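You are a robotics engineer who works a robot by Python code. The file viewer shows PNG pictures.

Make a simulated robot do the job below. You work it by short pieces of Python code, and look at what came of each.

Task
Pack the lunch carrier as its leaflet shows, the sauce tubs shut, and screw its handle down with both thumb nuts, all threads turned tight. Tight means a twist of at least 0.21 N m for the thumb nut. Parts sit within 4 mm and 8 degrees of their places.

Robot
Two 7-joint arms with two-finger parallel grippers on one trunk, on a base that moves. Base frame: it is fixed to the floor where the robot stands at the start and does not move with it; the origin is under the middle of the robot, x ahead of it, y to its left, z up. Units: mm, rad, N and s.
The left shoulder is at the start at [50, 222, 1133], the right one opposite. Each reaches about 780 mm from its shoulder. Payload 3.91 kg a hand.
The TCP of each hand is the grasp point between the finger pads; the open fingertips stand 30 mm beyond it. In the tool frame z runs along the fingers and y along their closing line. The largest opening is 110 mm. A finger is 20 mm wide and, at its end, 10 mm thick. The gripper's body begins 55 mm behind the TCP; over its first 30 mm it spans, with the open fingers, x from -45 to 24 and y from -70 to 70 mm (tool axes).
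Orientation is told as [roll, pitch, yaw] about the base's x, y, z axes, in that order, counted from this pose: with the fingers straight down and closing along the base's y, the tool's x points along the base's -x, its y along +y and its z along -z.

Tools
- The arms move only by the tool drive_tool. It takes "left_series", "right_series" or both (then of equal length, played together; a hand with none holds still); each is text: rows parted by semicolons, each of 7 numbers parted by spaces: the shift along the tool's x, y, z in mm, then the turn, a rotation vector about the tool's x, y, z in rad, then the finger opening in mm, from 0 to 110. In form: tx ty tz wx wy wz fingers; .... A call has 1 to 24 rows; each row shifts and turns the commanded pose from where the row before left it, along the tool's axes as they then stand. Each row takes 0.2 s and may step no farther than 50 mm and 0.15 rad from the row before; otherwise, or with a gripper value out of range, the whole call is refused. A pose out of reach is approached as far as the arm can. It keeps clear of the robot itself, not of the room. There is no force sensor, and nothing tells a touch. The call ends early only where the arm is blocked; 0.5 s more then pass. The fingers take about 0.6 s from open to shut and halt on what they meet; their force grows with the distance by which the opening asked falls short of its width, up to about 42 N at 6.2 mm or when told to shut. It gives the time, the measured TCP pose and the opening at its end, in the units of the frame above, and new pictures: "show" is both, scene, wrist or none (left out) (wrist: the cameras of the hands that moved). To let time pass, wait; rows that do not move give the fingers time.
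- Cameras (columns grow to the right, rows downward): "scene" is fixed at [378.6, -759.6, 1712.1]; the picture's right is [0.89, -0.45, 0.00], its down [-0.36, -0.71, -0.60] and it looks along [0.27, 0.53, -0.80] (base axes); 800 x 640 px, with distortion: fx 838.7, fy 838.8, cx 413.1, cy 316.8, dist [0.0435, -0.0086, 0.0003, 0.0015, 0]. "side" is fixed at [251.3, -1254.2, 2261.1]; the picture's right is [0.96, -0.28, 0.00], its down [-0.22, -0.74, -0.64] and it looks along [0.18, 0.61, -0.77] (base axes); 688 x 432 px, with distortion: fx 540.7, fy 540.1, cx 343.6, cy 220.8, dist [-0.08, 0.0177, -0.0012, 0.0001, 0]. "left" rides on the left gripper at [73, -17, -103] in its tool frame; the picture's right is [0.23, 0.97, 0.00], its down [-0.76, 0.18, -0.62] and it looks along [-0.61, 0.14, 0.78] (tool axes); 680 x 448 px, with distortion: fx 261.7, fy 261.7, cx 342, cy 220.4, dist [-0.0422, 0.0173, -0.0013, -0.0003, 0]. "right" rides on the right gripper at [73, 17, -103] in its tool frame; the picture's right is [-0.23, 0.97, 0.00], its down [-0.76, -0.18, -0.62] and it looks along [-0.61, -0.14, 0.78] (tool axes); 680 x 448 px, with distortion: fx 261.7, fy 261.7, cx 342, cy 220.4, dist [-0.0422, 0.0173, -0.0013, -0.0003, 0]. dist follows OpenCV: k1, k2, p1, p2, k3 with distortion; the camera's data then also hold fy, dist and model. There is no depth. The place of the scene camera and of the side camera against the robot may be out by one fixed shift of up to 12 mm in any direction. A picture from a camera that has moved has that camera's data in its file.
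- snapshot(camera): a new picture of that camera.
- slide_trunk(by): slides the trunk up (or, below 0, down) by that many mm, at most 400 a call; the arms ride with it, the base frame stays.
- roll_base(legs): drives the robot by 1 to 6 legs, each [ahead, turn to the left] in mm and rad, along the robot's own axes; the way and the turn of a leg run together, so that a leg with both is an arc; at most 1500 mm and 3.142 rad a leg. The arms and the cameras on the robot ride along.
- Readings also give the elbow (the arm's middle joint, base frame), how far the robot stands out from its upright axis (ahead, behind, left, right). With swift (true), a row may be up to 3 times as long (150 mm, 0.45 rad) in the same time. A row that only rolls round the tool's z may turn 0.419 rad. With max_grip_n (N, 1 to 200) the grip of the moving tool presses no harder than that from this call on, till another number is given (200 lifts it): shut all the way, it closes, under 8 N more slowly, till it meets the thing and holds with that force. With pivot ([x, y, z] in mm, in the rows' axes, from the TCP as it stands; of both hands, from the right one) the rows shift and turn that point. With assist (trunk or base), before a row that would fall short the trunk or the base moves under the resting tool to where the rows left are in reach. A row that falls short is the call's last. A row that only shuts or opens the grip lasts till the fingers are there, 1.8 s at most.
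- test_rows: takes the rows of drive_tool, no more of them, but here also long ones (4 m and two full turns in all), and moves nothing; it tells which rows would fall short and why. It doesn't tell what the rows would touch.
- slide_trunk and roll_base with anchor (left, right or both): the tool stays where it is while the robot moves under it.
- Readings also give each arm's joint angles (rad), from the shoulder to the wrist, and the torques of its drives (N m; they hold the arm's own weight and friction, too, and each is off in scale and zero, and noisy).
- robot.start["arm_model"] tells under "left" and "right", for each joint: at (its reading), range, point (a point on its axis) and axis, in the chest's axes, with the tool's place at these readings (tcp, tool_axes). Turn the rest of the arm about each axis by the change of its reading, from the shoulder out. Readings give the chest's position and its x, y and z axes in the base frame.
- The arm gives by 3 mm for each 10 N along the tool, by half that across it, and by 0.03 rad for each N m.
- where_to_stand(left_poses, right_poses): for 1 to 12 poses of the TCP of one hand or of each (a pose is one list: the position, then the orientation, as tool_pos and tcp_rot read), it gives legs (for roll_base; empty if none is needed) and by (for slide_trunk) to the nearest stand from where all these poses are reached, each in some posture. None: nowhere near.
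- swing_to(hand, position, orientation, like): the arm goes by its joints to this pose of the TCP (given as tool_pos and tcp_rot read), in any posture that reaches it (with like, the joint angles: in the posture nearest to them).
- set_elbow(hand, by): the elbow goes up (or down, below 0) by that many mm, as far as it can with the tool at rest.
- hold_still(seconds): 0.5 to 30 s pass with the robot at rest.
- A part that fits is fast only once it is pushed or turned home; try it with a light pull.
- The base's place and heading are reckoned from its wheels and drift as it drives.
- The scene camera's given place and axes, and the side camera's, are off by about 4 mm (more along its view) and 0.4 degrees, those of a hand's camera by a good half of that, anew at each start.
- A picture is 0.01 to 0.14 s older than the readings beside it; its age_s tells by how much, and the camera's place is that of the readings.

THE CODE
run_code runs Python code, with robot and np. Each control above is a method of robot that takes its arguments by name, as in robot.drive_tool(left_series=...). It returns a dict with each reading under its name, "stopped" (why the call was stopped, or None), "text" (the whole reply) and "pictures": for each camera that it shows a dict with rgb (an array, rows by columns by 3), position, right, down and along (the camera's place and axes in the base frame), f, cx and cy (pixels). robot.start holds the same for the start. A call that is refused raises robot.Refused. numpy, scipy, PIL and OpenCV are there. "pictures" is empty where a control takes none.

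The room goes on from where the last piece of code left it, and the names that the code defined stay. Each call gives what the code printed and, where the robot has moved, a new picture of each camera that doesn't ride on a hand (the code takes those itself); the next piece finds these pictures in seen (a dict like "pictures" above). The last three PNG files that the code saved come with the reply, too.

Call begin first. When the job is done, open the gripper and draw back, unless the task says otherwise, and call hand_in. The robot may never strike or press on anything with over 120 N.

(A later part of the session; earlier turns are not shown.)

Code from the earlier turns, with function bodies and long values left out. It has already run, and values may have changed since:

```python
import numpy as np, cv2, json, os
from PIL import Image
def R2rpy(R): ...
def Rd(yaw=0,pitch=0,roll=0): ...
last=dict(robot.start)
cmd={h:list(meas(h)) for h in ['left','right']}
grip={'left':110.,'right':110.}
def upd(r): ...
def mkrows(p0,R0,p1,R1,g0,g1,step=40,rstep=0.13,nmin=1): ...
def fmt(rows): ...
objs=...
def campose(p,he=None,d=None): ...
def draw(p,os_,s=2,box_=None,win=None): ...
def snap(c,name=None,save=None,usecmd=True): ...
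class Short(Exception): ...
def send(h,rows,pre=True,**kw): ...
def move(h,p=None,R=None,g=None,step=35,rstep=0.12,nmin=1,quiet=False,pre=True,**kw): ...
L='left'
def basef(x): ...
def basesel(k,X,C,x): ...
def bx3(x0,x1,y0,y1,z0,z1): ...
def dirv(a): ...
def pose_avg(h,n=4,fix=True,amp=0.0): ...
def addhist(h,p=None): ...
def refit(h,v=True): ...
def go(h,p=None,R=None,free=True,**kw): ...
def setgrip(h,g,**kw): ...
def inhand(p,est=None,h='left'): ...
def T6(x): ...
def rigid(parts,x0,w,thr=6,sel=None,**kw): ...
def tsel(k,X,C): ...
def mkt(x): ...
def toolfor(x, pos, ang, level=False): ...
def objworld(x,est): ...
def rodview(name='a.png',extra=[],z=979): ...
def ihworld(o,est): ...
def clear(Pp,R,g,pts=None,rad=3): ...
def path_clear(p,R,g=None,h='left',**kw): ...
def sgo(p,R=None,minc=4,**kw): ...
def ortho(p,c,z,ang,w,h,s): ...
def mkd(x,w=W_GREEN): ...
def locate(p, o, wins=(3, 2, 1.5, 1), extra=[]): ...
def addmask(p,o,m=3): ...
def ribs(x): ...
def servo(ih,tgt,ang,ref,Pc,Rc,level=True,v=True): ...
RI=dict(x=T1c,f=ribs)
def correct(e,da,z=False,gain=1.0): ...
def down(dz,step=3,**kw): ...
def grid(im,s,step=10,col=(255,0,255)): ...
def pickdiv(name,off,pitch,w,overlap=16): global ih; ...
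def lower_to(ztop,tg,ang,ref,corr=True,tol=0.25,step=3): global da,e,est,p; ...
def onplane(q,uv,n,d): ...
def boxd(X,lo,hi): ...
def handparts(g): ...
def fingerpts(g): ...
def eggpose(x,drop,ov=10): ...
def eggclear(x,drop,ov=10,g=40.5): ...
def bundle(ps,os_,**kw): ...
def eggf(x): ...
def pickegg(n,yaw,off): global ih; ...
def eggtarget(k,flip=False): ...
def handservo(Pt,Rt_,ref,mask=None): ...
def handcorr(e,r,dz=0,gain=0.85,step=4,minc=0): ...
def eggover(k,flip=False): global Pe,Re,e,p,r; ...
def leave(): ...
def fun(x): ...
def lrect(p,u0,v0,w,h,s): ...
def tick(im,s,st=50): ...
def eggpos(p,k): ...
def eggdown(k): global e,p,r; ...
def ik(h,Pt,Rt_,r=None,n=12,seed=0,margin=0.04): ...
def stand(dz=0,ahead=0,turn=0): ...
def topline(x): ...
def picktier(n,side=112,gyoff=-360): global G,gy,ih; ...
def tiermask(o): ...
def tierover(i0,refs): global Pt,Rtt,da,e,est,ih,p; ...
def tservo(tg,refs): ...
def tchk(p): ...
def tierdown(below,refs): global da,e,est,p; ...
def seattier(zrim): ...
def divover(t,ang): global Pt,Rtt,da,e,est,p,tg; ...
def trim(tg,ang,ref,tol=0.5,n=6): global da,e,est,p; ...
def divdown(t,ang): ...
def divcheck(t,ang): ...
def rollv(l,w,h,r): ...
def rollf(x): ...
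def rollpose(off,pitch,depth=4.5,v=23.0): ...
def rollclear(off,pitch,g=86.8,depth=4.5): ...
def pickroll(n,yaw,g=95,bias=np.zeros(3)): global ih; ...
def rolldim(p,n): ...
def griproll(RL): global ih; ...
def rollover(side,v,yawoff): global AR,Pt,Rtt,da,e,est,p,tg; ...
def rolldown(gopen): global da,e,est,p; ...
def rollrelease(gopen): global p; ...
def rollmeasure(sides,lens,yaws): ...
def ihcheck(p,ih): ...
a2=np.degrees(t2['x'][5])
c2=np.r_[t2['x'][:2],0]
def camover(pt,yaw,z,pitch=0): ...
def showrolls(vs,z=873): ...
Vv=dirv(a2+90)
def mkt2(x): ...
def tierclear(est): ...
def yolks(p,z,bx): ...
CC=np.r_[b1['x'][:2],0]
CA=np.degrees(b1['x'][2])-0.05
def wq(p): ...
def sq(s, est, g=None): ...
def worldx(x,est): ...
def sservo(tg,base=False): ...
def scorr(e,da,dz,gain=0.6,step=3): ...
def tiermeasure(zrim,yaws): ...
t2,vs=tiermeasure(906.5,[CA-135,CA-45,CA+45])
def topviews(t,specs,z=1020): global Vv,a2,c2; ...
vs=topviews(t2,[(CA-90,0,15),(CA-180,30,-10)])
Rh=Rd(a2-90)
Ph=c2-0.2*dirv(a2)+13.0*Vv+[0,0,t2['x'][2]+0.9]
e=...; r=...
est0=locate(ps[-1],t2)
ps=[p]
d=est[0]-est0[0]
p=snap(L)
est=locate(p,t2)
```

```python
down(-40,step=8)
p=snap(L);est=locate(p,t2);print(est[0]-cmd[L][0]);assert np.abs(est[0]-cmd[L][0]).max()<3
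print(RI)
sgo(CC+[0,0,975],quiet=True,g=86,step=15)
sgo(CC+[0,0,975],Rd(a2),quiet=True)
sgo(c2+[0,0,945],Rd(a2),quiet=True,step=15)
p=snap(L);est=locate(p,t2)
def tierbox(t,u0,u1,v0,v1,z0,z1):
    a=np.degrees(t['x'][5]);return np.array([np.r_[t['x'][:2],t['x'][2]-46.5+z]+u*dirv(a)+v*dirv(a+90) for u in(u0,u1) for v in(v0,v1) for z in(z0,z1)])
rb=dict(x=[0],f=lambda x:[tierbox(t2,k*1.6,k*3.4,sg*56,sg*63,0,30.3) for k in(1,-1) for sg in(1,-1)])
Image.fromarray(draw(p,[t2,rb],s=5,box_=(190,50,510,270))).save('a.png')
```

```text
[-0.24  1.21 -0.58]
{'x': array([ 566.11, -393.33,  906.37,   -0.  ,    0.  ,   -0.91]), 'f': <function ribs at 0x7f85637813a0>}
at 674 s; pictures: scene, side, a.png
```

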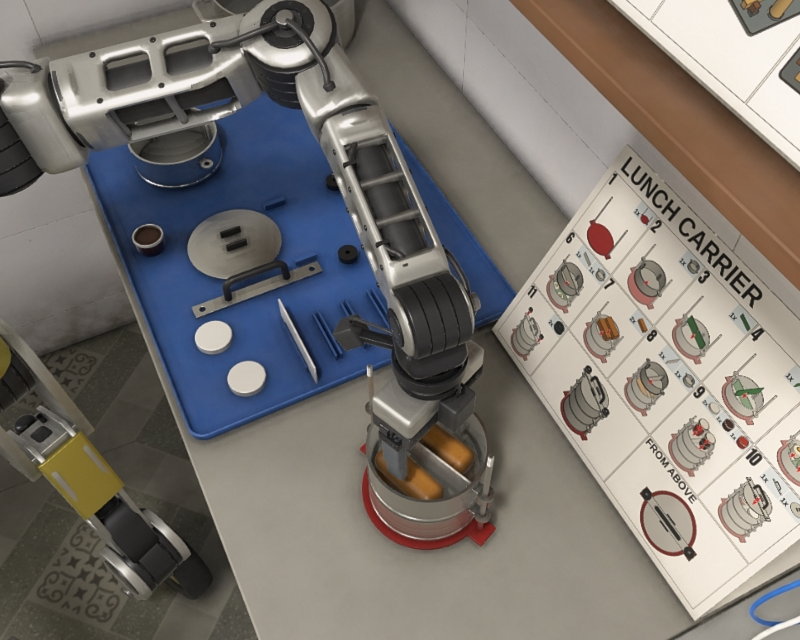

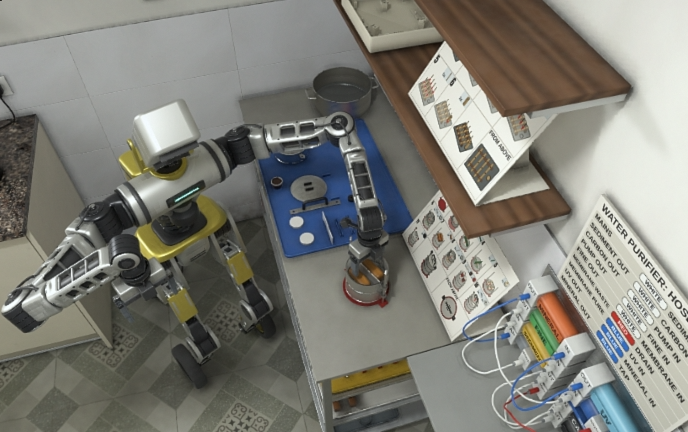

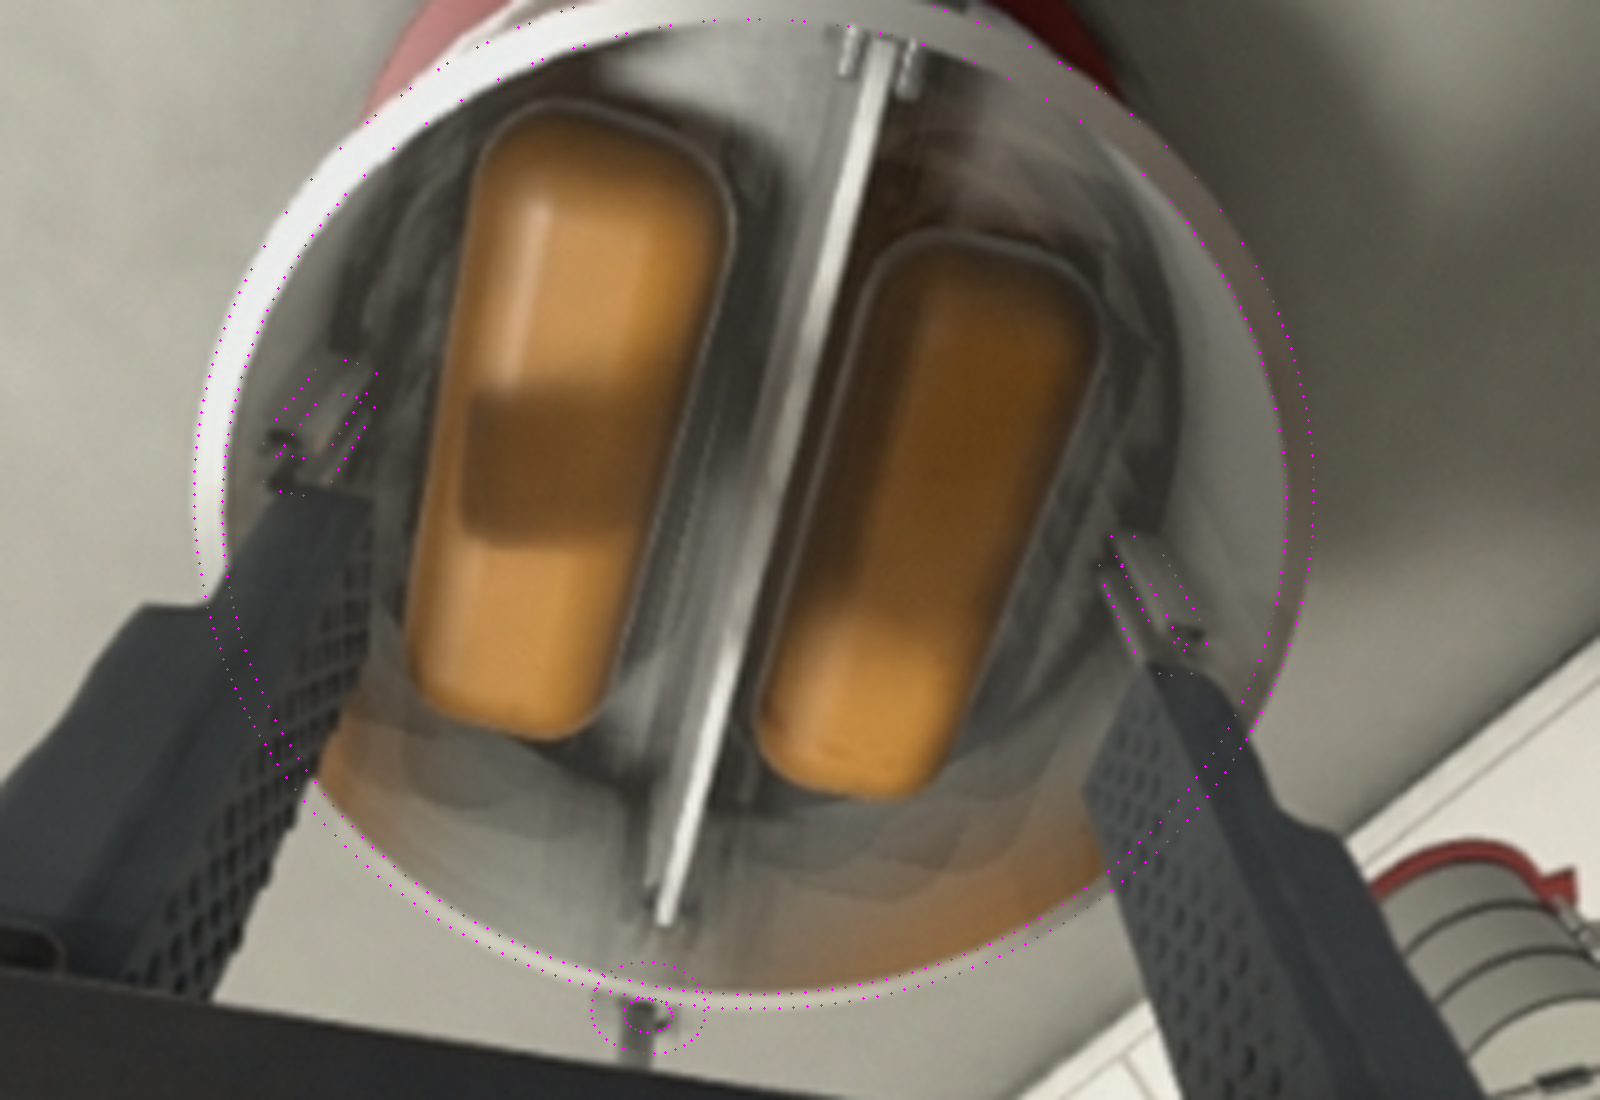

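```python
Rh=Rd(a2);Ph=c2-1.5*dirv(a2)-1.3*Vv+[0,0,t2['x'][2]-6]
setgrip(L,88,max_grip_n=200)
p,e,r=handservo(Ph,Rh,t2)
for z in (26,19,10,0):
    handcorr(e,r,z-e[2],gain=0.5,step=2.5);p,e,r=handservo(Ph,Rh,t2);print('   u,v',e@dirv(a2),e@Vv,last['left_finger_gap'])
    assert e[2]<z+1.6
ps=[p]
setgrip(L,82.5)
sgo(cmd[L][0]+3.0*Vv,free=False,quiet=True,step=1.2)
p=snap(L);est=locate(p,t2);ps.append(p);print('pad A at',(est[0]-c2)@Vv-last['left_finger_gap']/2,last['left_finger_gap'])
Image.fromarray(np.hstack(showrolls(ps))).save('b.png')
```

```text
gap 88.0 
  hand err [ 0.93 -0.32 44.26] [ 0.15 -0.08  0.07]
  hand err [ 1.07 -0.29 25.84] [ 0.18 -0.1  -0.02]
   u,v 0.6773017207834755 0.8793047241770298 88.0
  hand err [ 0.71 -0.88 19.24] [ 0.13 -0.06  0.05]
   u,v 1.0807167327323597 0.3192950659219781 88.0
  hand err [ 0.08 -0.58  9.46] [ 0.17 -0.13  0.05]
   u,v 0.5702991007815481 -0.1509874157401139 88.0
  hand err [0.39 0.14 0.26] [ 0.13 -0.14  0.06]
   u,v 0.02129184410982241 0.41544000665238046 88.0
gap 82.9 
pad A at -40.12354873886705 82.9
at 681 s; pictures: scene, side, b.png
```

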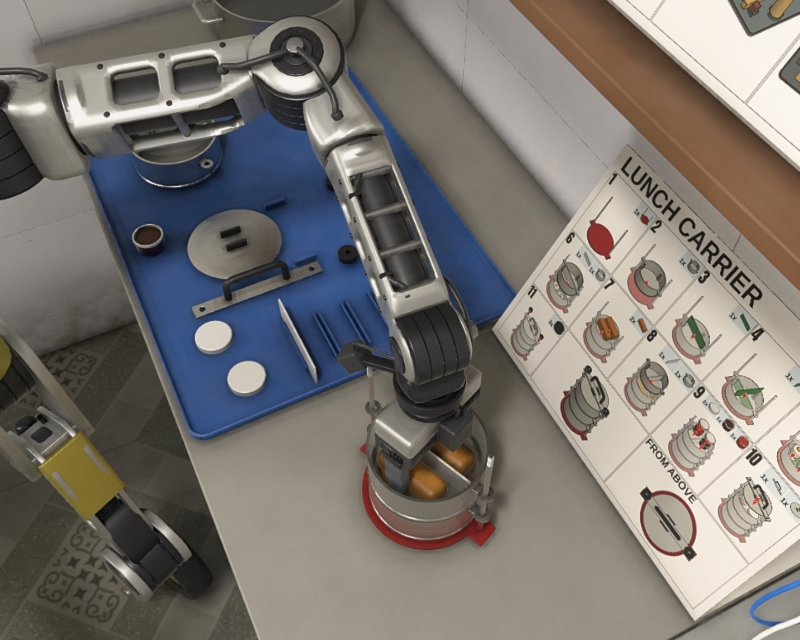

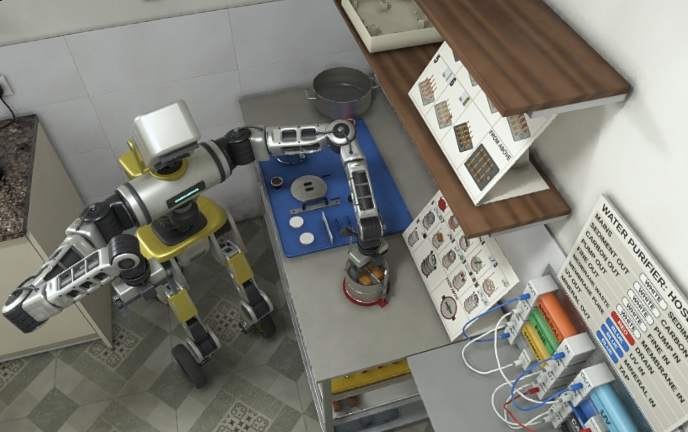

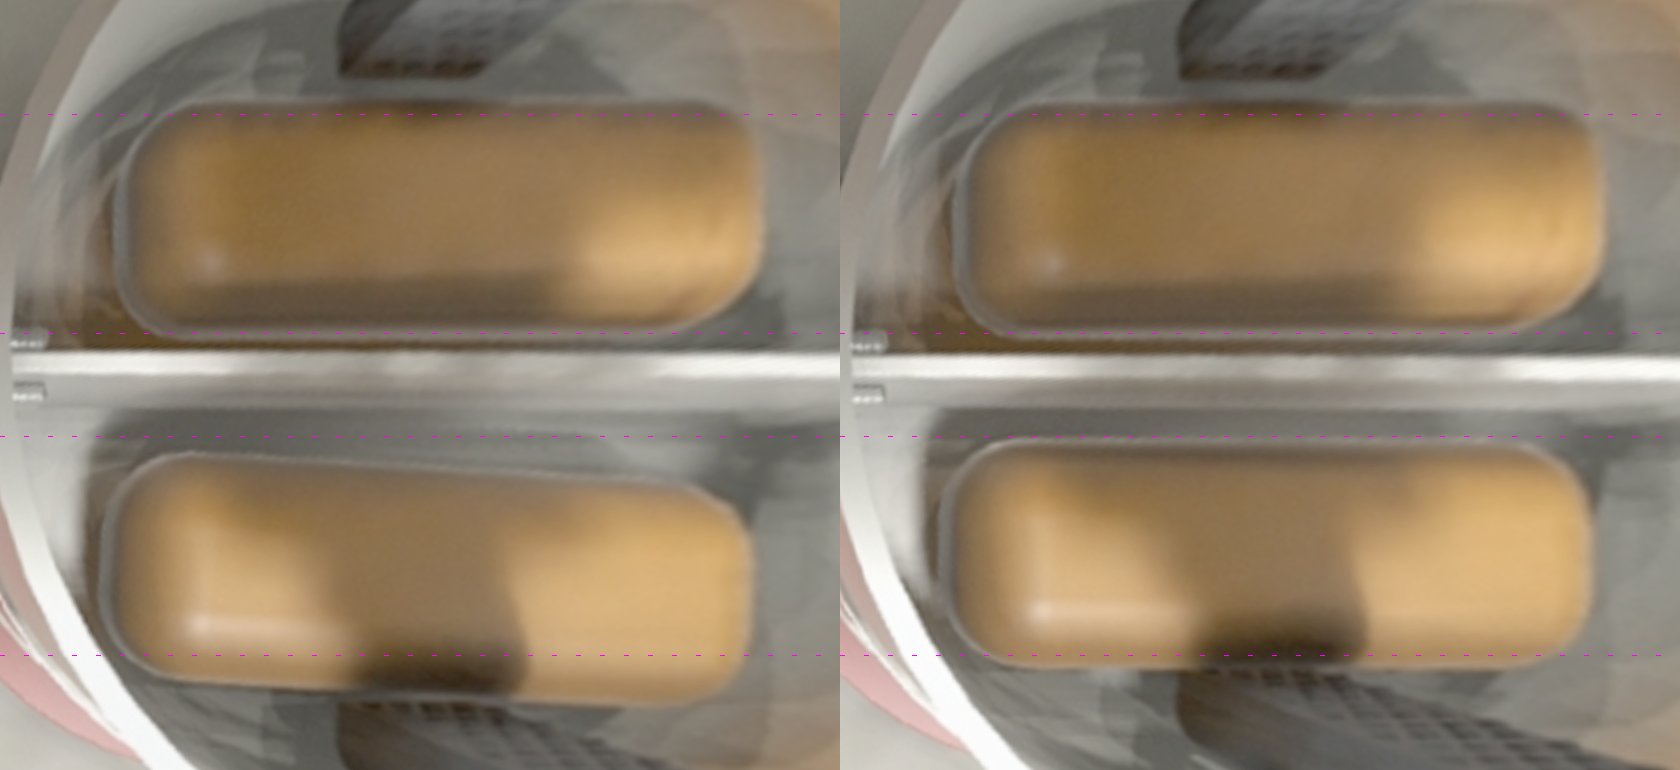

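```python
sgo(cmd[L][0]+1.0*Vv,free=False,quiet=True,step=1.0)
sgo(cmd[L][0]-2.3*Vv,free=False,quiet=True,step=1.2)
down(-20,step=4);down(-30,step=10)
p=snap(L);est=locate(p,t2);print(est[0]-cmd[L][0]);assert np.abs(est[0]-cmd[L][0]).max()<3
vs=topviews(t2,[(CA-90,0,15),(CA-180,30,-10)])
Image.fromarray(np.hstack(showrolls(vs))).save('a.png')
```

```text
[ 0.02 -0.08 -0.08]
at 693 s; pictures: scene, side, a.png
```

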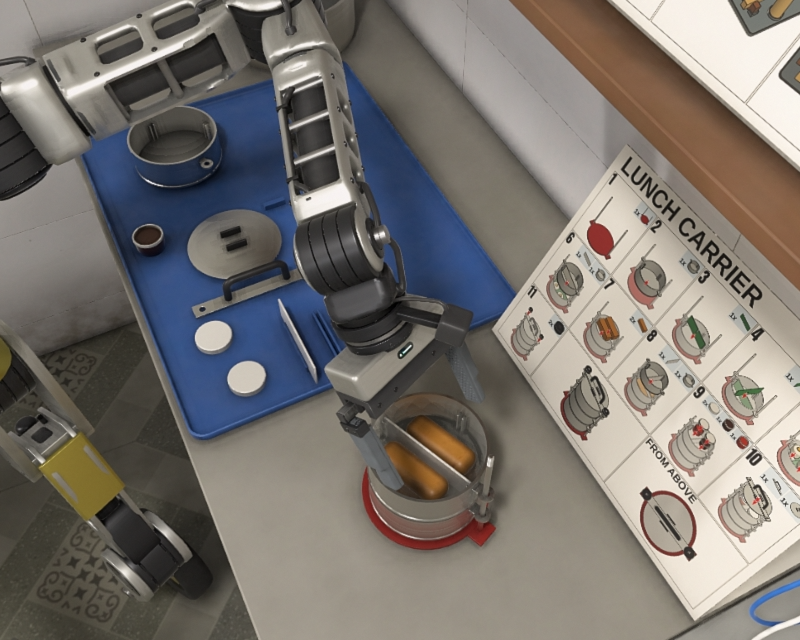

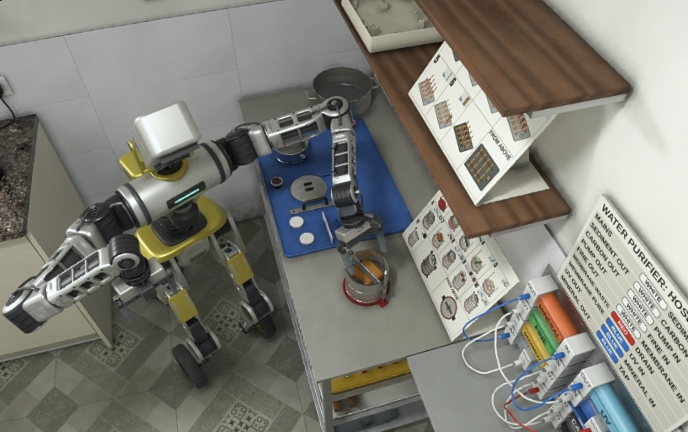

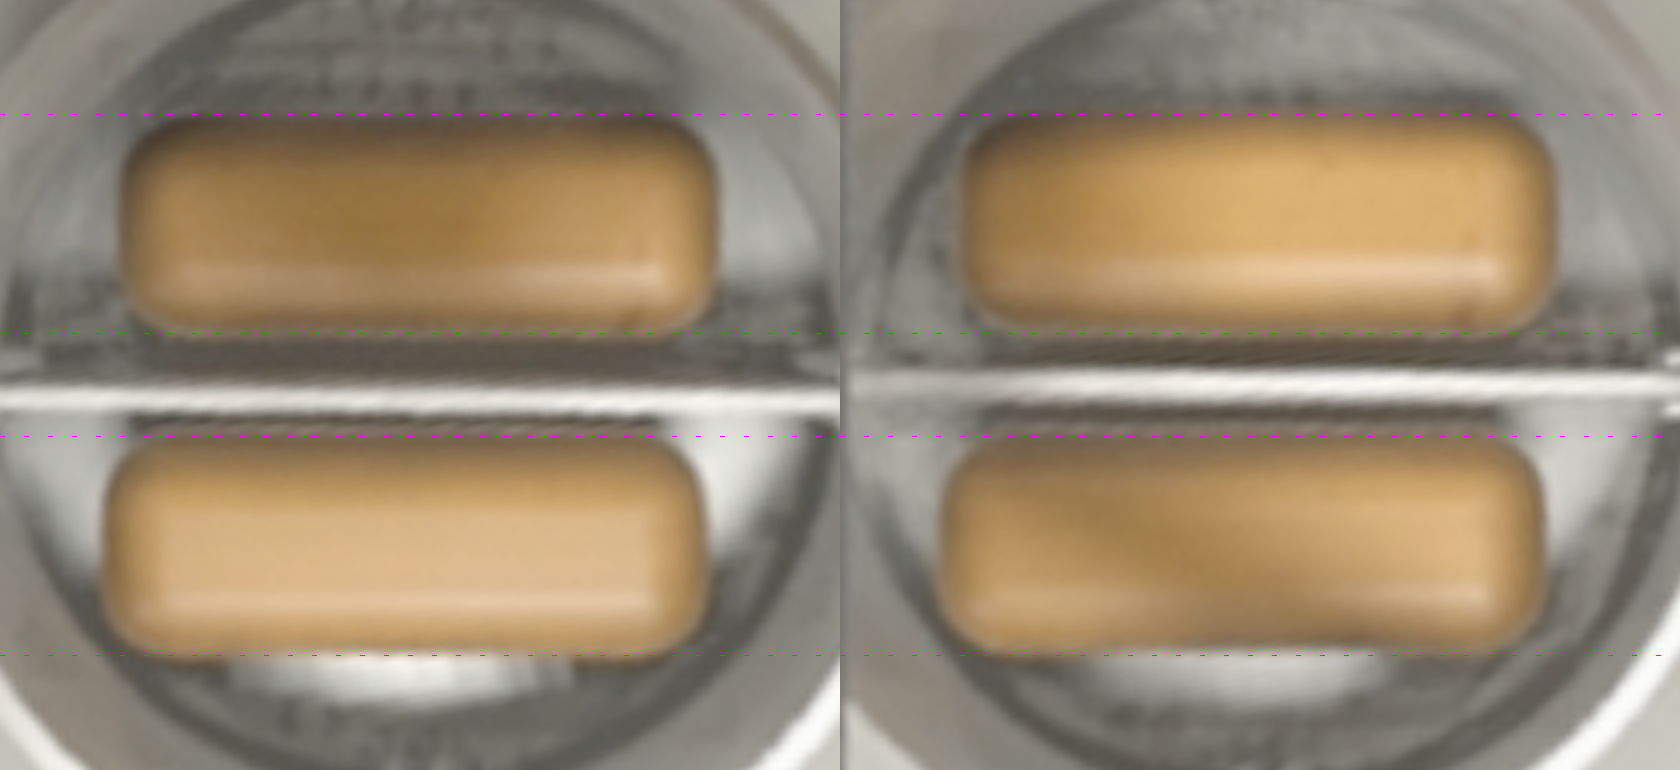

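```python
Rh=Rd(a2-90);Ph=c2-14.0*Vv+[0,0,t2['x'][2]+1.0]
sgo(np.r_[Ph[:2],1020],Rh,quiet=True,g=91,max_grip_n=200)
sgo(Ph+[0,0,45],Rh,quiet=True,step=15)
p,e,r=handservo(Ph,Rh,t2);ps=[]
for z in (20,6,0.3):
    handcorr(e,r,z-e[2],gain=0.45);p,e,r=handservo(Ph,Rh,t2)
ps.append(p);print(last['left_finger_gap'],'u,v',e@dirv(a2),e@Vv)
setgrip(L,86.5);setgrip(L,82.5);ps.append(snap(L));locate(ps[-1],t2)
down(-2,step=2);setgrip(L,86);down(-8,step=3)
p=snap(L);est=locate(p,t2);print(est[0]-cmd[L][0],last['left_finger_gap']);assert np.abs(est[0]-cmd[L][0]).max()<3
down(-40,step=10)
p=snap(L);est=locate(p,t2);print(est[0]-cmd[L][0]);assert np.abs(est[0]-cmd[L][0]).max()<3
vs=topviews(t2,[(CA-90,0,0)])
Image.fromarray(np.hstack(showrolls([ps[1]]+vs))).save('a.png')
```

```text
hand err [ 0.03  0.46 43.76] [ 0.31 -0.31  0.02]
  hand err [ 0.13  0.65 20.32] [ 0.26 -0.35 -0.05]
  hand err [-0.17 -0.24  5.72] [ 0.42  0.13 -0.06]
  hand err [-0.09  0.1   0.23] [ 0.45  0.09 -0.02]
91.0 u,v -0.1256276379855113 -0.04815155163484423
gap 87.0 
gap 82.1 
gap 85.5 
[ 0.46  0.41 -1.04] 85.5
[ 0.16  0.41 -0.94]
at 708 s; pictures: scene, side, a.png
```

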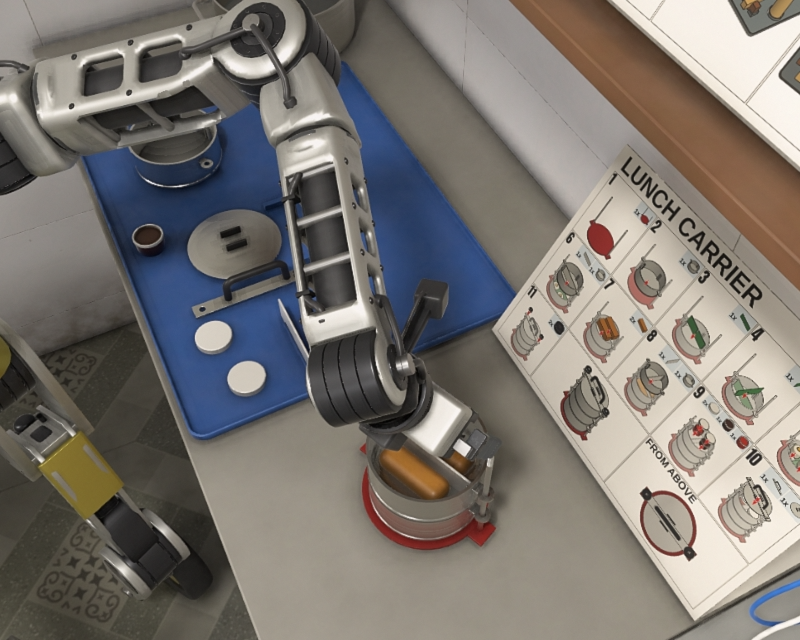

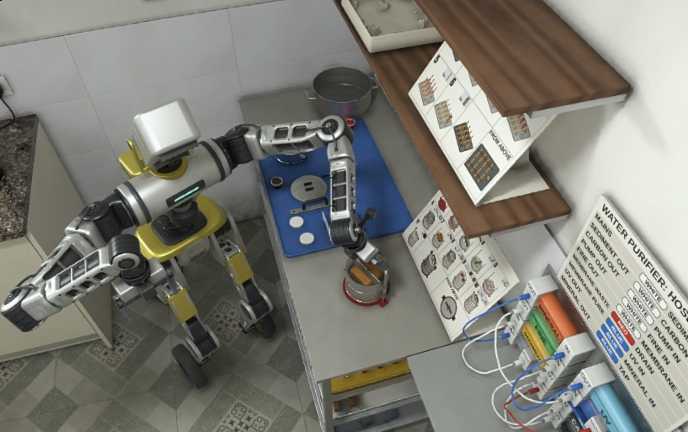

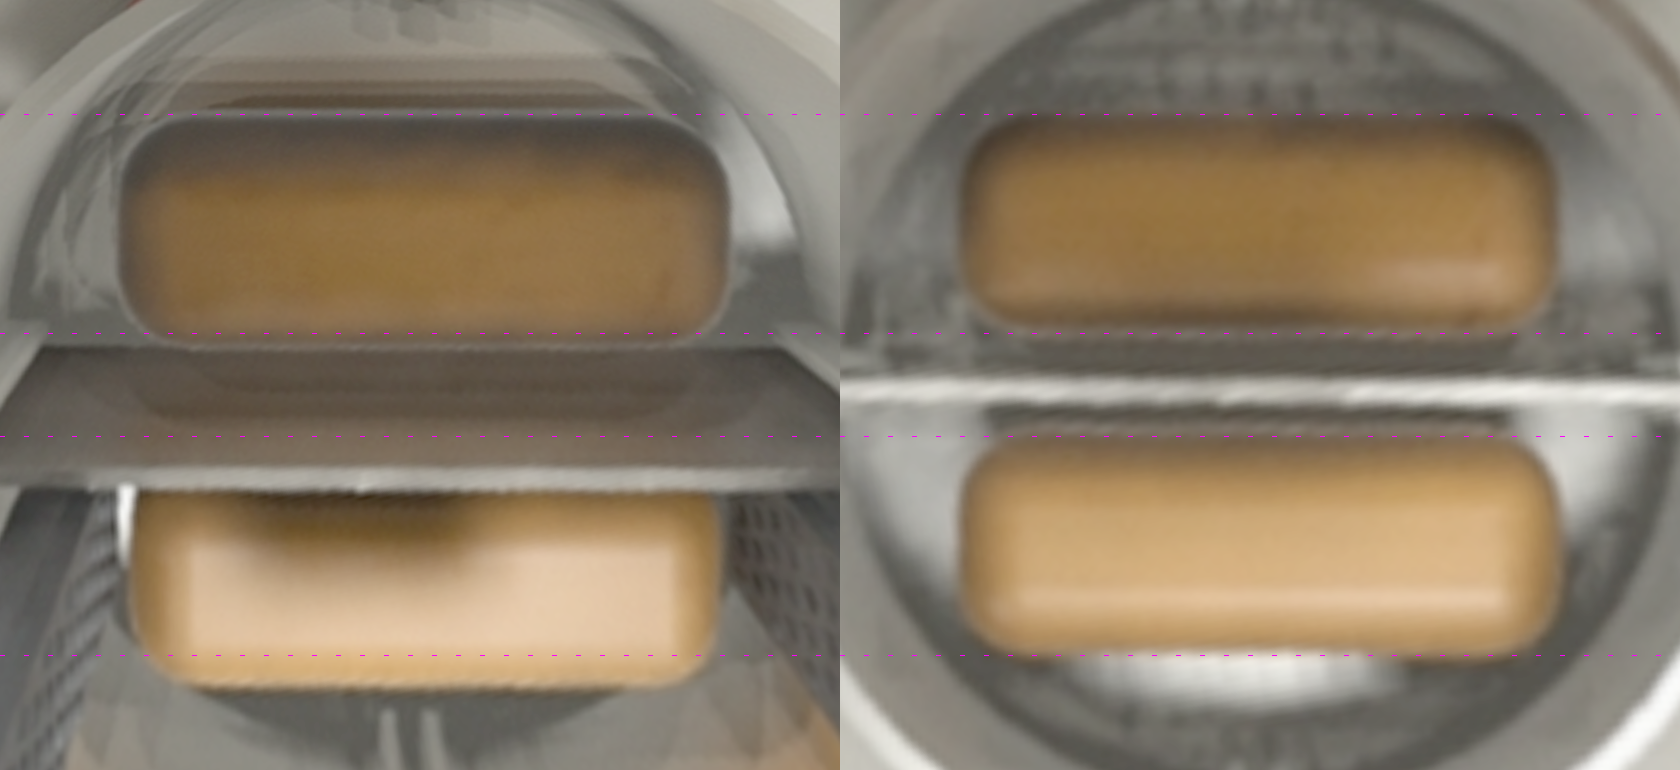

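```python
vs=[]
sgo(CC+[0,0,1020],Rd(a2-90),quiet=True,g=100)
for yaw in (a2-90,a2+90):
    if yaw>a2: sgo(CC+[0,0,1020],quiet=True);sgo(CC+[0,0,1020],Rd(a2),quiet=True);sgo(CC+[0,0,1020],Rd(yaw),quiet=True)
    sgo(c2+[0,0,960],Rd(yaw),quiet=True);q=snap(L);locate(q,t2);vs.append(q)
sgo(CC+[0,0,1020],quiet=True)
Image.fromarray(np.hstack([ortho(q,c2,t2['x'][2]-10.6,a2,120,40,7) for q in vs])).save('a.png')
for q in vs:
    im=ortho(q,c2,t2['x'][2]-10.6,a2,60,16,10).astype(float).min(2);out=[]
    for sl in (slice(0,200),slice(400,600)):
        pr=im[:,sl].mean(1);w=np.clip(pr-(pr.max()+np.median(pr))/2,0,None);out.append(round(8-((np.arange(160)+.5)@w/w.sum())/10,2))
    print(out,(campose(q)[0]-c2)@Vv,campose(q)[0][2])
print(objs['T1']['x'],last['left_joint angles'])
```

```text
[np.float64(-0.89), np.float64(-1.03)] 74.07979136426432 1063.1745715644324
[np.float64(-0.8), np.float64(-0.93)] -74.78525651007105 1061.5416813407753
[502.24 271.39   1.92 856.63  66.21 847.46  79.     9.2    3.83] [2.021, 0.948, -2.105, 1.527, 1.834, -1.438, 2.028]
at 721 s; pictures: scene, side, a.png
```

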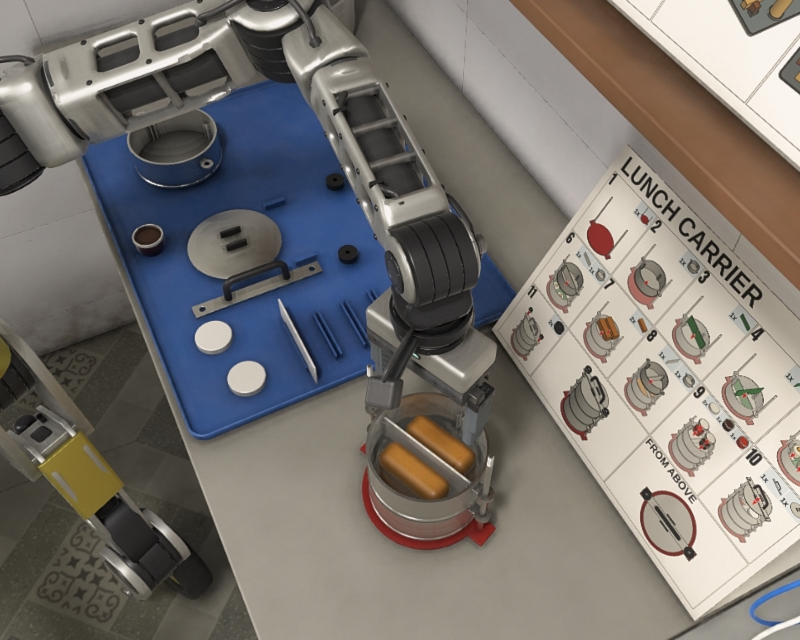

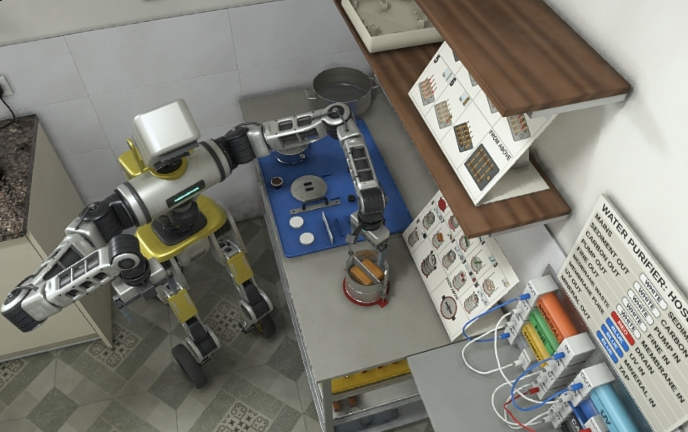

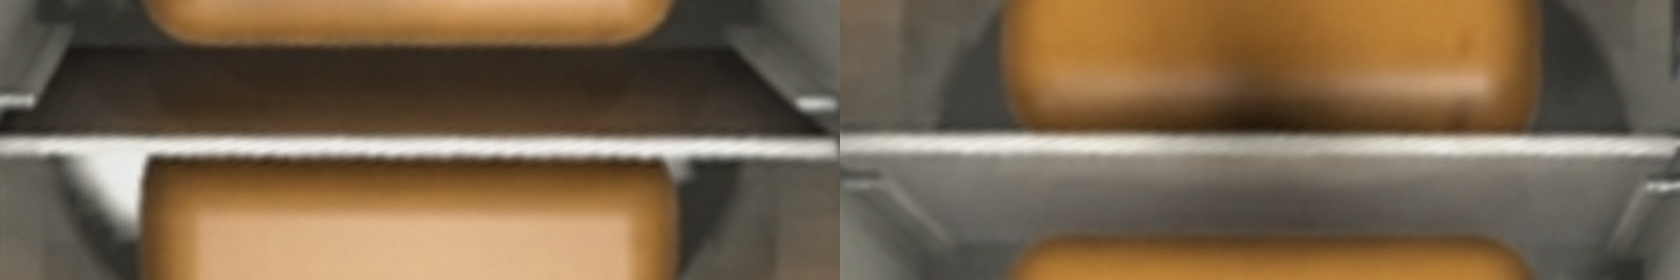

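```python
np.set_printoptions(precision=2,suppress=True,linewidth=160)
T=objs['T1']['x'];la=np.degrees(T[2])
for side in (112,68,-68,-112):
    ga=la+side;G_=np.r_[T[:2],0]+64*dirv(ga)
    for sg in (1,-1):
        gy_=(ga+90*sg+270)%360-270
        out=[]
        for z in (859,925):
            r_=ik(L,G_+[0,0,z],Rd(gy_),n=3);out.append((round(r_[0][0],1),r_[0][1]))
        print(side,sg,G_[:2],round(gy_),out[0],out[1][0])
```

```text
112 1 [454.66 228.58] -48 (np.float64(0.0), array([ 0.76,  2.5 , -2.46,  2.06, -0.63,  0.17,  1.82])) 0.0
112 -1 [454.66 228.58] -228 (np.float64(0.2), array([ 0.78,  2.52, -2.45,  2.06,  2.4 , -0.19,  1.92])) 21.2
68 1 [438.28 273.65] -92 (np.float64(0.0), array([ 0.06,  1.84, -2.51,  1.93, -1.62, -0.84,  2.43])) 0.0
68 -1 [438.28 273.65] 88 (np.float64(0.0), array([ 0.08,  1.85, -2.52,  1.92,  1.51,  0.83,  2.43])) 0.5
-68 1 [549.82 314.19] -228 (np.float64(0.0), array([-0.12,  1.78, -2.32,  1.51, -1.89, -0.91,  0.58])) 0.0
-68 -1 [549.82 314.19] -48 (np.float64(0.0), array([ 0.76,  2.24, -2.51,  1.51,  0.12,  0.53,  1.25])) 0.0
-112 1 [566.2  269.13] 88 (np.float64(0.4), array([ 1.1 ,  2.53, -2.23,  1.64,  2.09, -0.68,  1.41])) 0.0
-112 -1 [566.2  269.13] -92 (np.float64(0.6), array([ 1.08,  2.51, -2.24,  1.64,  2.13, -0.66, -1.75])) 0.0
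at 721 s; pictures: none, as the robot has not moved
```

```python
def testpath(wps,h=L):
    rows=[];p0,R0=cmd[h]
    for p1,R1 in wps:
        rows+=list(mkrows(p0,R0,np.array(p1,float),R1,grip[h],grip[h],step=400,rstep=1.2));p0,R0=np.array(p1,float),R1
    return robot.test_rows(**{h+'_series':fmt(rows)})['text']
for side,gy_ in ((112,-48),(-68,-48)):
    ga=la+side;G_=np.r_[T[:2],0]+64*dirv(ga)
    for pit in (0,15,25):
        print(side,pit,ik(L,G_+[0,0,859],Rd(gy_,pit),n=1)[0])
        print(testpath([([600,0,1020],Rd(gy_,pit)),(G_+[0,0,930],Rd(gy_,pit)),(G_+[0,0,859],Rd(gy_,pit))])[:400])
```

```text
112 0 (np.float64(0.4807067716010603), array([ 0.76,  2.5 , -2.46,  2.06, -0.61,  0.17,  1.81]))
left hand would fall short: row 3, 4 (row 3: joint 2, 6 at its end (1 is at the shoulder); short by 224.0 mm and 0.0 rad; another posture of the arm reaches the last pose; with assist the robot looks for a place from which the rows are in reach)
112 15 (np.float64(4.501873583848469), array([ 0.29,  2.17, -2.24,  2.11,  0.6 ,  0.03,  0.91]))
left hand would fall short: row 3, 4 (row 3: joint 2 at its end (1 is at the shoulder); short by 176.0 mm and 0.0 rad; another posture of the arm reaches the last pose; with assist the robot looks for a place from which the rows are in reach)
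112 25 (np.float64(12.33646882745503), array([ 0.25,  2.14, -2.11,  2.14,  1.34, -0.22,  0.25]))
every row is in reach
-68 0 (np.float64(1.068570218317508e-07), array([ 0.73,  2.21, -2.52,  1.51,  0.2 ,  0.53,  1.2 ]))
left hand would fall short: row 3, 4 (row 3: joint 2, 6 at its end (1 is at the shoulder); short by 255.0 mm and 0.0 rad; another posture of the arm reaches the last pose; with assist the robot looks for a place from which the rows are in reach)
-68 15 (np.float64(14.177124182257954), array([ 0.05,  1.93, -2.22,  1.62,  0.79,  0.46,  0.89]))
every row is in reach
-68 25 (np.float64(1.0393065988365562e-06), array([ 0.3 ,  1.99, -2.21,  1.54,  2.82, -0.49, -1.23]))
every row is in reach
at 721 s; pictures: scene, side
```

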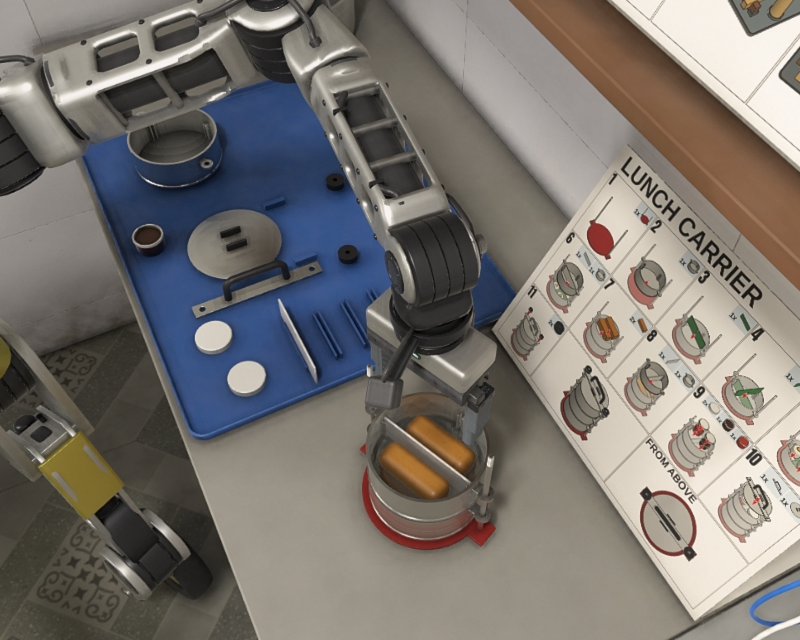

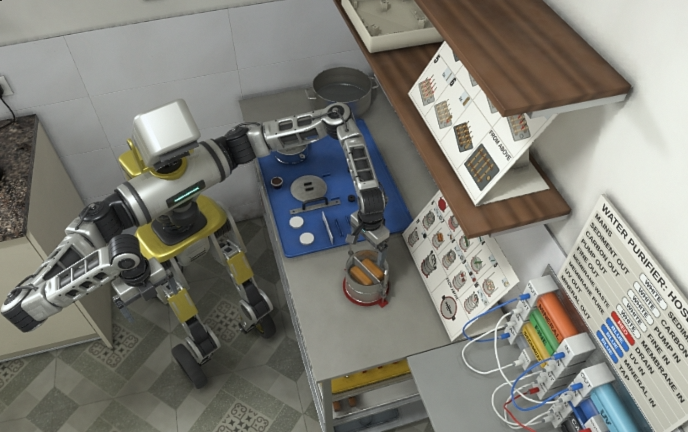

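```python
for ga in (245,260,320,335,350):
    G_=np.r_[T[:2],0]+64*dirv(ga)
    for sg in (1,-1):
        gy_=(ga+90*sg+270)%360-270
        r_=ik(L,G_+[0,0,859],Rd(gy_),n=2)[0]
        mid=(gy_+22)/2
        print(ga,sg,G_[:2],gy_,round(r_[0],1),r_[1],testpath([([620,-150,1020],Rd(mid)),([640,100,940],Rd(gy_)),(G_+[0,0,910],Rd(gy_)),(G_+[0,0,859],Rd(gy_))])[:130])
```

```text
245 1 [475.19 213.38] -25 0.0 [ 0.46  2.27 -2.36  2.07  0.96  0.22  0.85] every row is in reach
245 -1 [475.19 213.38] -205 0.0 [ 0.66  2.41 -2.38  2.07  2.82 -0.14  2.03] left hand would fall short: row 5, 6 (row 5: joint 2, 7 at its end (1 is at the shoulder); short by 169.0 mm and 0.0 rad; another 
260 1 [491.13 208.36] -10 0.0 [ 0.77  2.48 -2.32  2.05  2.15 -0.25 -0.21] every row is in reach
260 -1 [491.13 208.36] -190 1.3 [ 0.81  2.51 -2.32  2.04  2.1  -0.29  2.96] left hand would fall short: row 5, 6 (row 5: joint 2, 7 at its end (1 is at the shoulder); short by 104.0 mm and 0.0 rad; another 
320 1 [551.27 230.25] 50 0.0 [ 0.9   2.45 -2.24  1.82  2.2  -0.48  0.79] every row is in reach
320 -1 [551.27 230.25] -130 0.0 [ 0.49  2.23 -2.24  1.82  0.19  0.32 -0.12] every row is in reach
335 1 [560.24 244.34] 65 0.0 [ 1.02  2.5  -2.23  1.75  2.09 -0.6   1.08] every row is in reach
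335 -1 [560.24 244.34] -115 0.0 [ 0.53  2.21 -2.27  1.75  0.16  0.37  0.16] every row is in reach
350 1 [565.27 260.27] 80 0.8 [ 1.08  2.52 -2.23  1.67  2.09 -0.66  1.29] every row is in reach
350 -1 [565.27 260.27] -100 0.0 [-0.12  1.95 -2.09  1.68  1.1   0.68 -0.24] every row is in reach
at 721 s; pictures: scene, side
```

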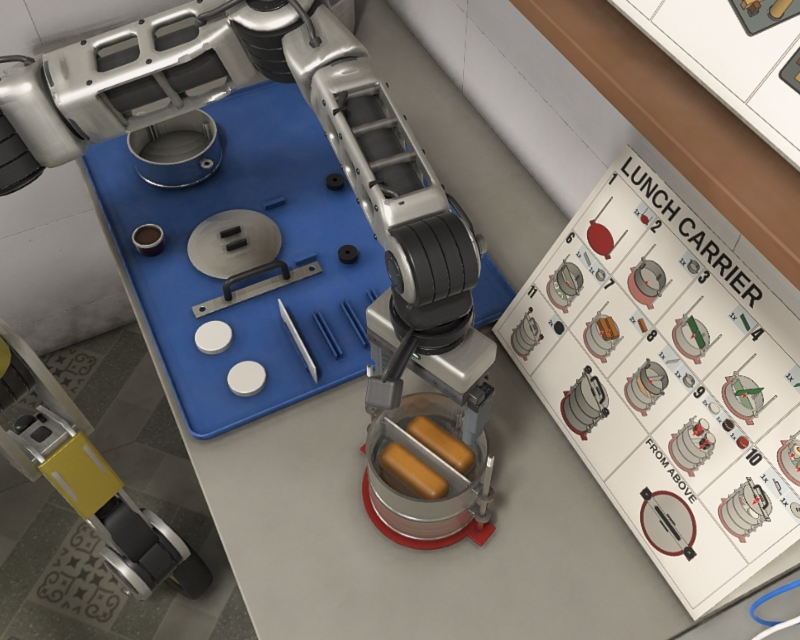

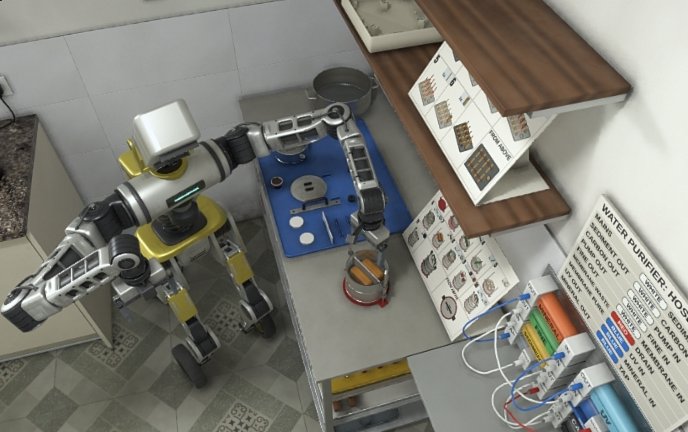

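```python
ga=la+210;gy=ga+90-360;G=np.r_[T[:2],0]+64*dirv(ga);print(G,gy)
go(L,[620,-150,1020],Rd(35),quiet=True)
go(L,[640,100,960],Rd(gy),g=26,quiet=True,max_grip_n=200)
go(L,G+[0,0,925],Rd(gy),step=15);print(last['left_joint angles'],last['left_elbow'] if 'left_elbow' in last else [k for k in last])
o=objs['T1'];o['fix']=[3,4,5,6,7,8];o.pop('rng',None)
p=snap(L);old=o['x'].copy();bundle([p],[o],wins=(4,2,1.5),poses=False);print((o['x']-old)[:3],p['est'][0]-cmd[L][0])
Image.fromarray(draw(p,[o],s=2.5,box_=(0,0,680,330))).save('a.png')
```

```text
[551.25 230.23   0.  ] 49.977469443284974
left t=727 pos [550.4 231.4 929.7] rpy [ 0.17 -0.46 50.13] gap 25.7 err [-0.85  1.17  4.7 ] rerr [ 0.46 -0.16  0.16] q [ 0.65  2.56 -2.09  1.9   2.49 -0.53  0.57] 
[0.648, 2.562, -2.094, 1.899, 2.491, -0.532, 0.574] [400.4, 170.1, 1358.7]
n 213 median |r| 0.395 inl 0.72
[ 0.22 -0.69 -0.  ] [-0.15  0.77  2.68]
at 727 s; pictures: scene, side, a.png
```

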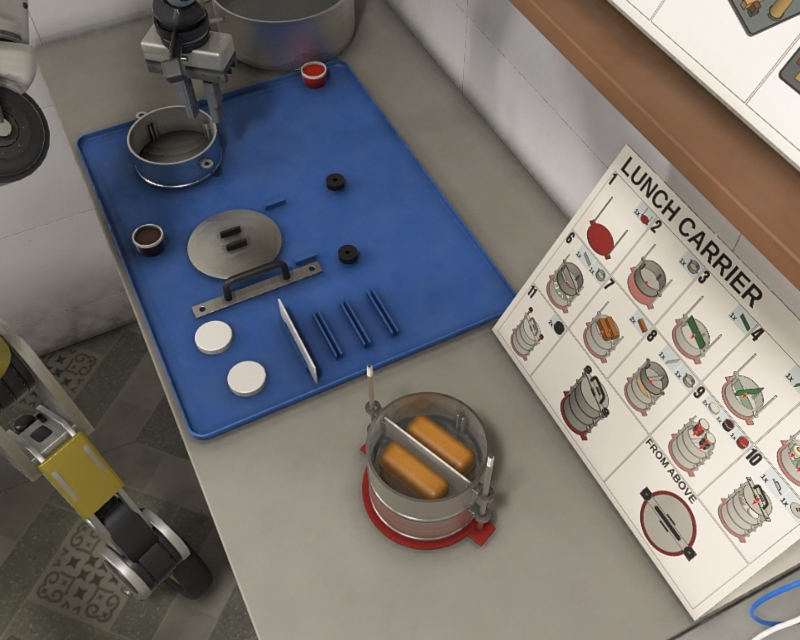

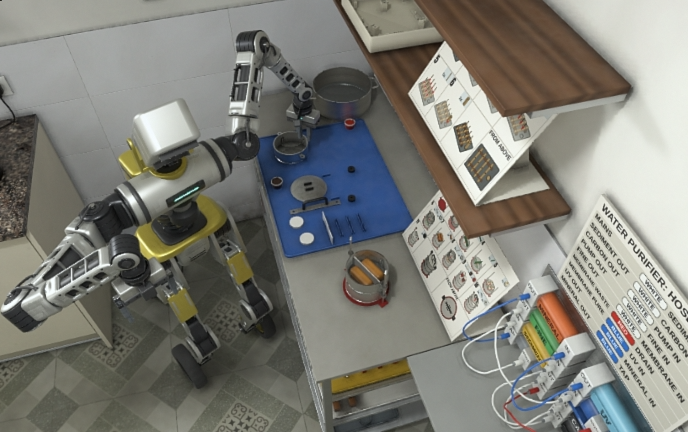

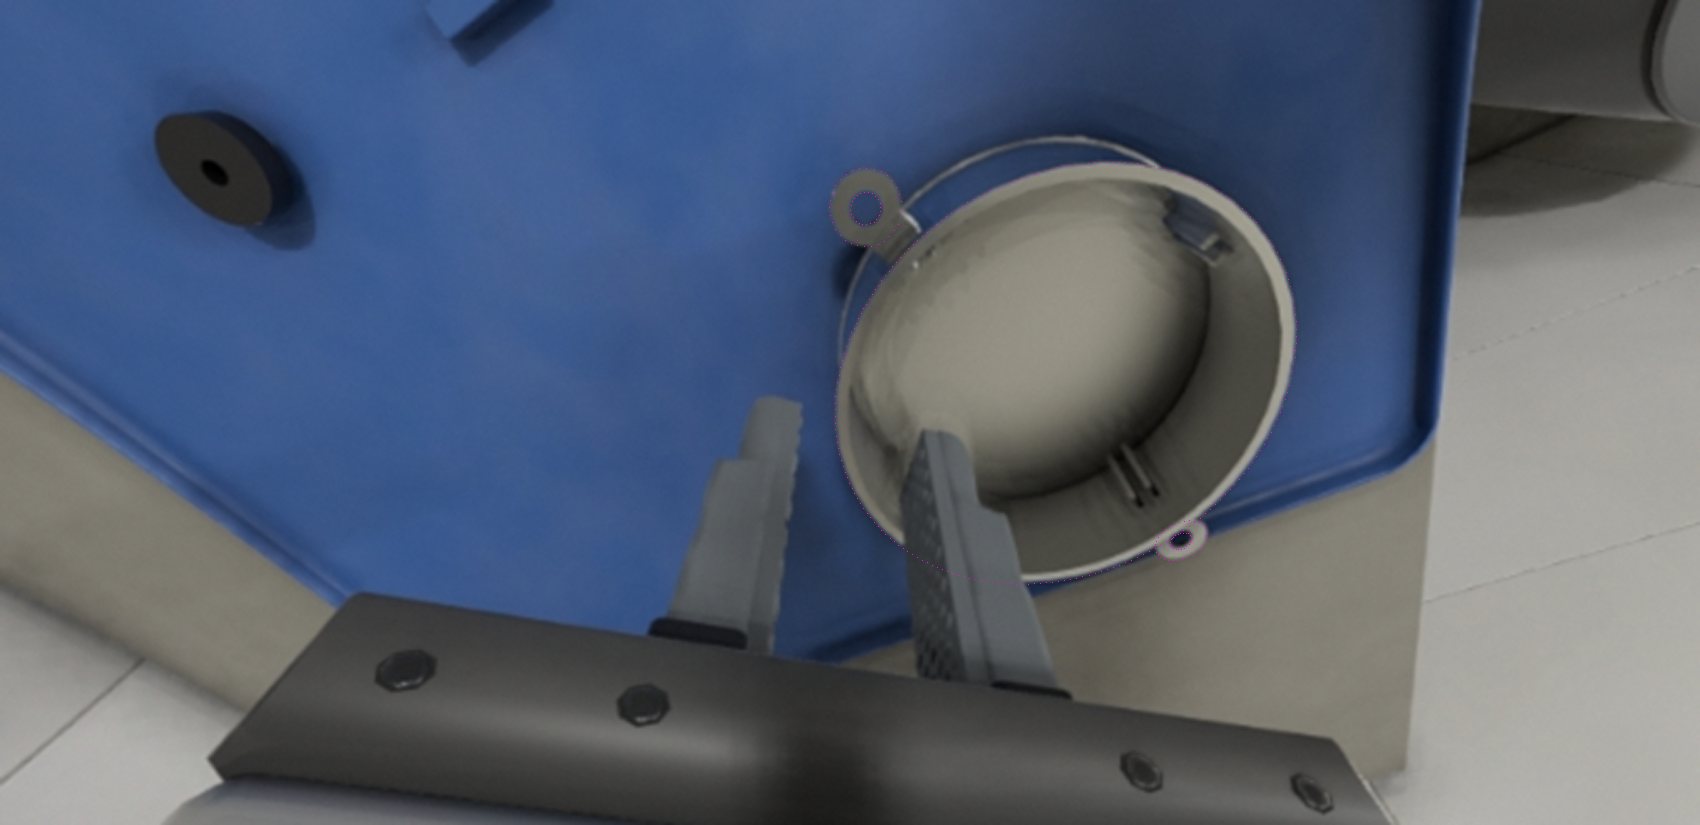

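```python
G=np.r_[o['x'][:2],0]+64*dirv(ga)
for z in (895,875,858):
    go(L,G+[0,0,z],Rd(gy),step=7,free=False)
    p=snap(L);old=o['x'].copy();bundle([p],[o],wins=(4,2,1.5),poses=False);print((o['x']-old)[:3],p['est'][0]-cmd[L][0])
    assert np.abs(o['x']-old).max()<2
Image.fromarray(draw(p,[o],s=2.5,box_=(0,0,680,330))).save('a.png')
```

```text
left t=729 pos [550.  230.6 898.3] rpy [ 0.17 -0.34 50.13] gap 25.7 err [-1.47  1.06  3.3 ] rerr [ 0.37 -0.09  0.16] q [ 0.69  2.48 -2.16  1.88  2.47 -0.46  0.6 ] 
n 197 median |r| 0.706 inl 0.45
[ 0.17  0.22 -0.01] [-0.88  0.8   1.81]
left t=730 pos [549.3 231.4 878.1] rpy [ 0.29 -0.46 50.13] gap 25.7 err [-2.17  1.86  3.1 ] rerr [ 0.54 -0.07  0.16] q [ 0.73  2.43 -2.2   1.86  2.46 -0.41  0.61] 
n 203 median |r| 0.696 inl 0.42
[-0.11 -0.13  0.  ] [-1.27  0.92  2.2 ]
left t=731 pos [549.6 231.1 860.7] rpy [ 0.29 -0.34 50.13] gap 25.7 err [-1.87  1.56  2.7 ] rerr [ 0.45 -0.    0.16] q [ 0.77  2.38 -2.25  1.83  2.45 -0.38  0.61] 
n 150 median |r| 0.489 inl 0.59
[ 0.   -0.16  0.  ] [-1.41  0.93  1.78]
at 731 s; pictures: scene, side, a.png
```

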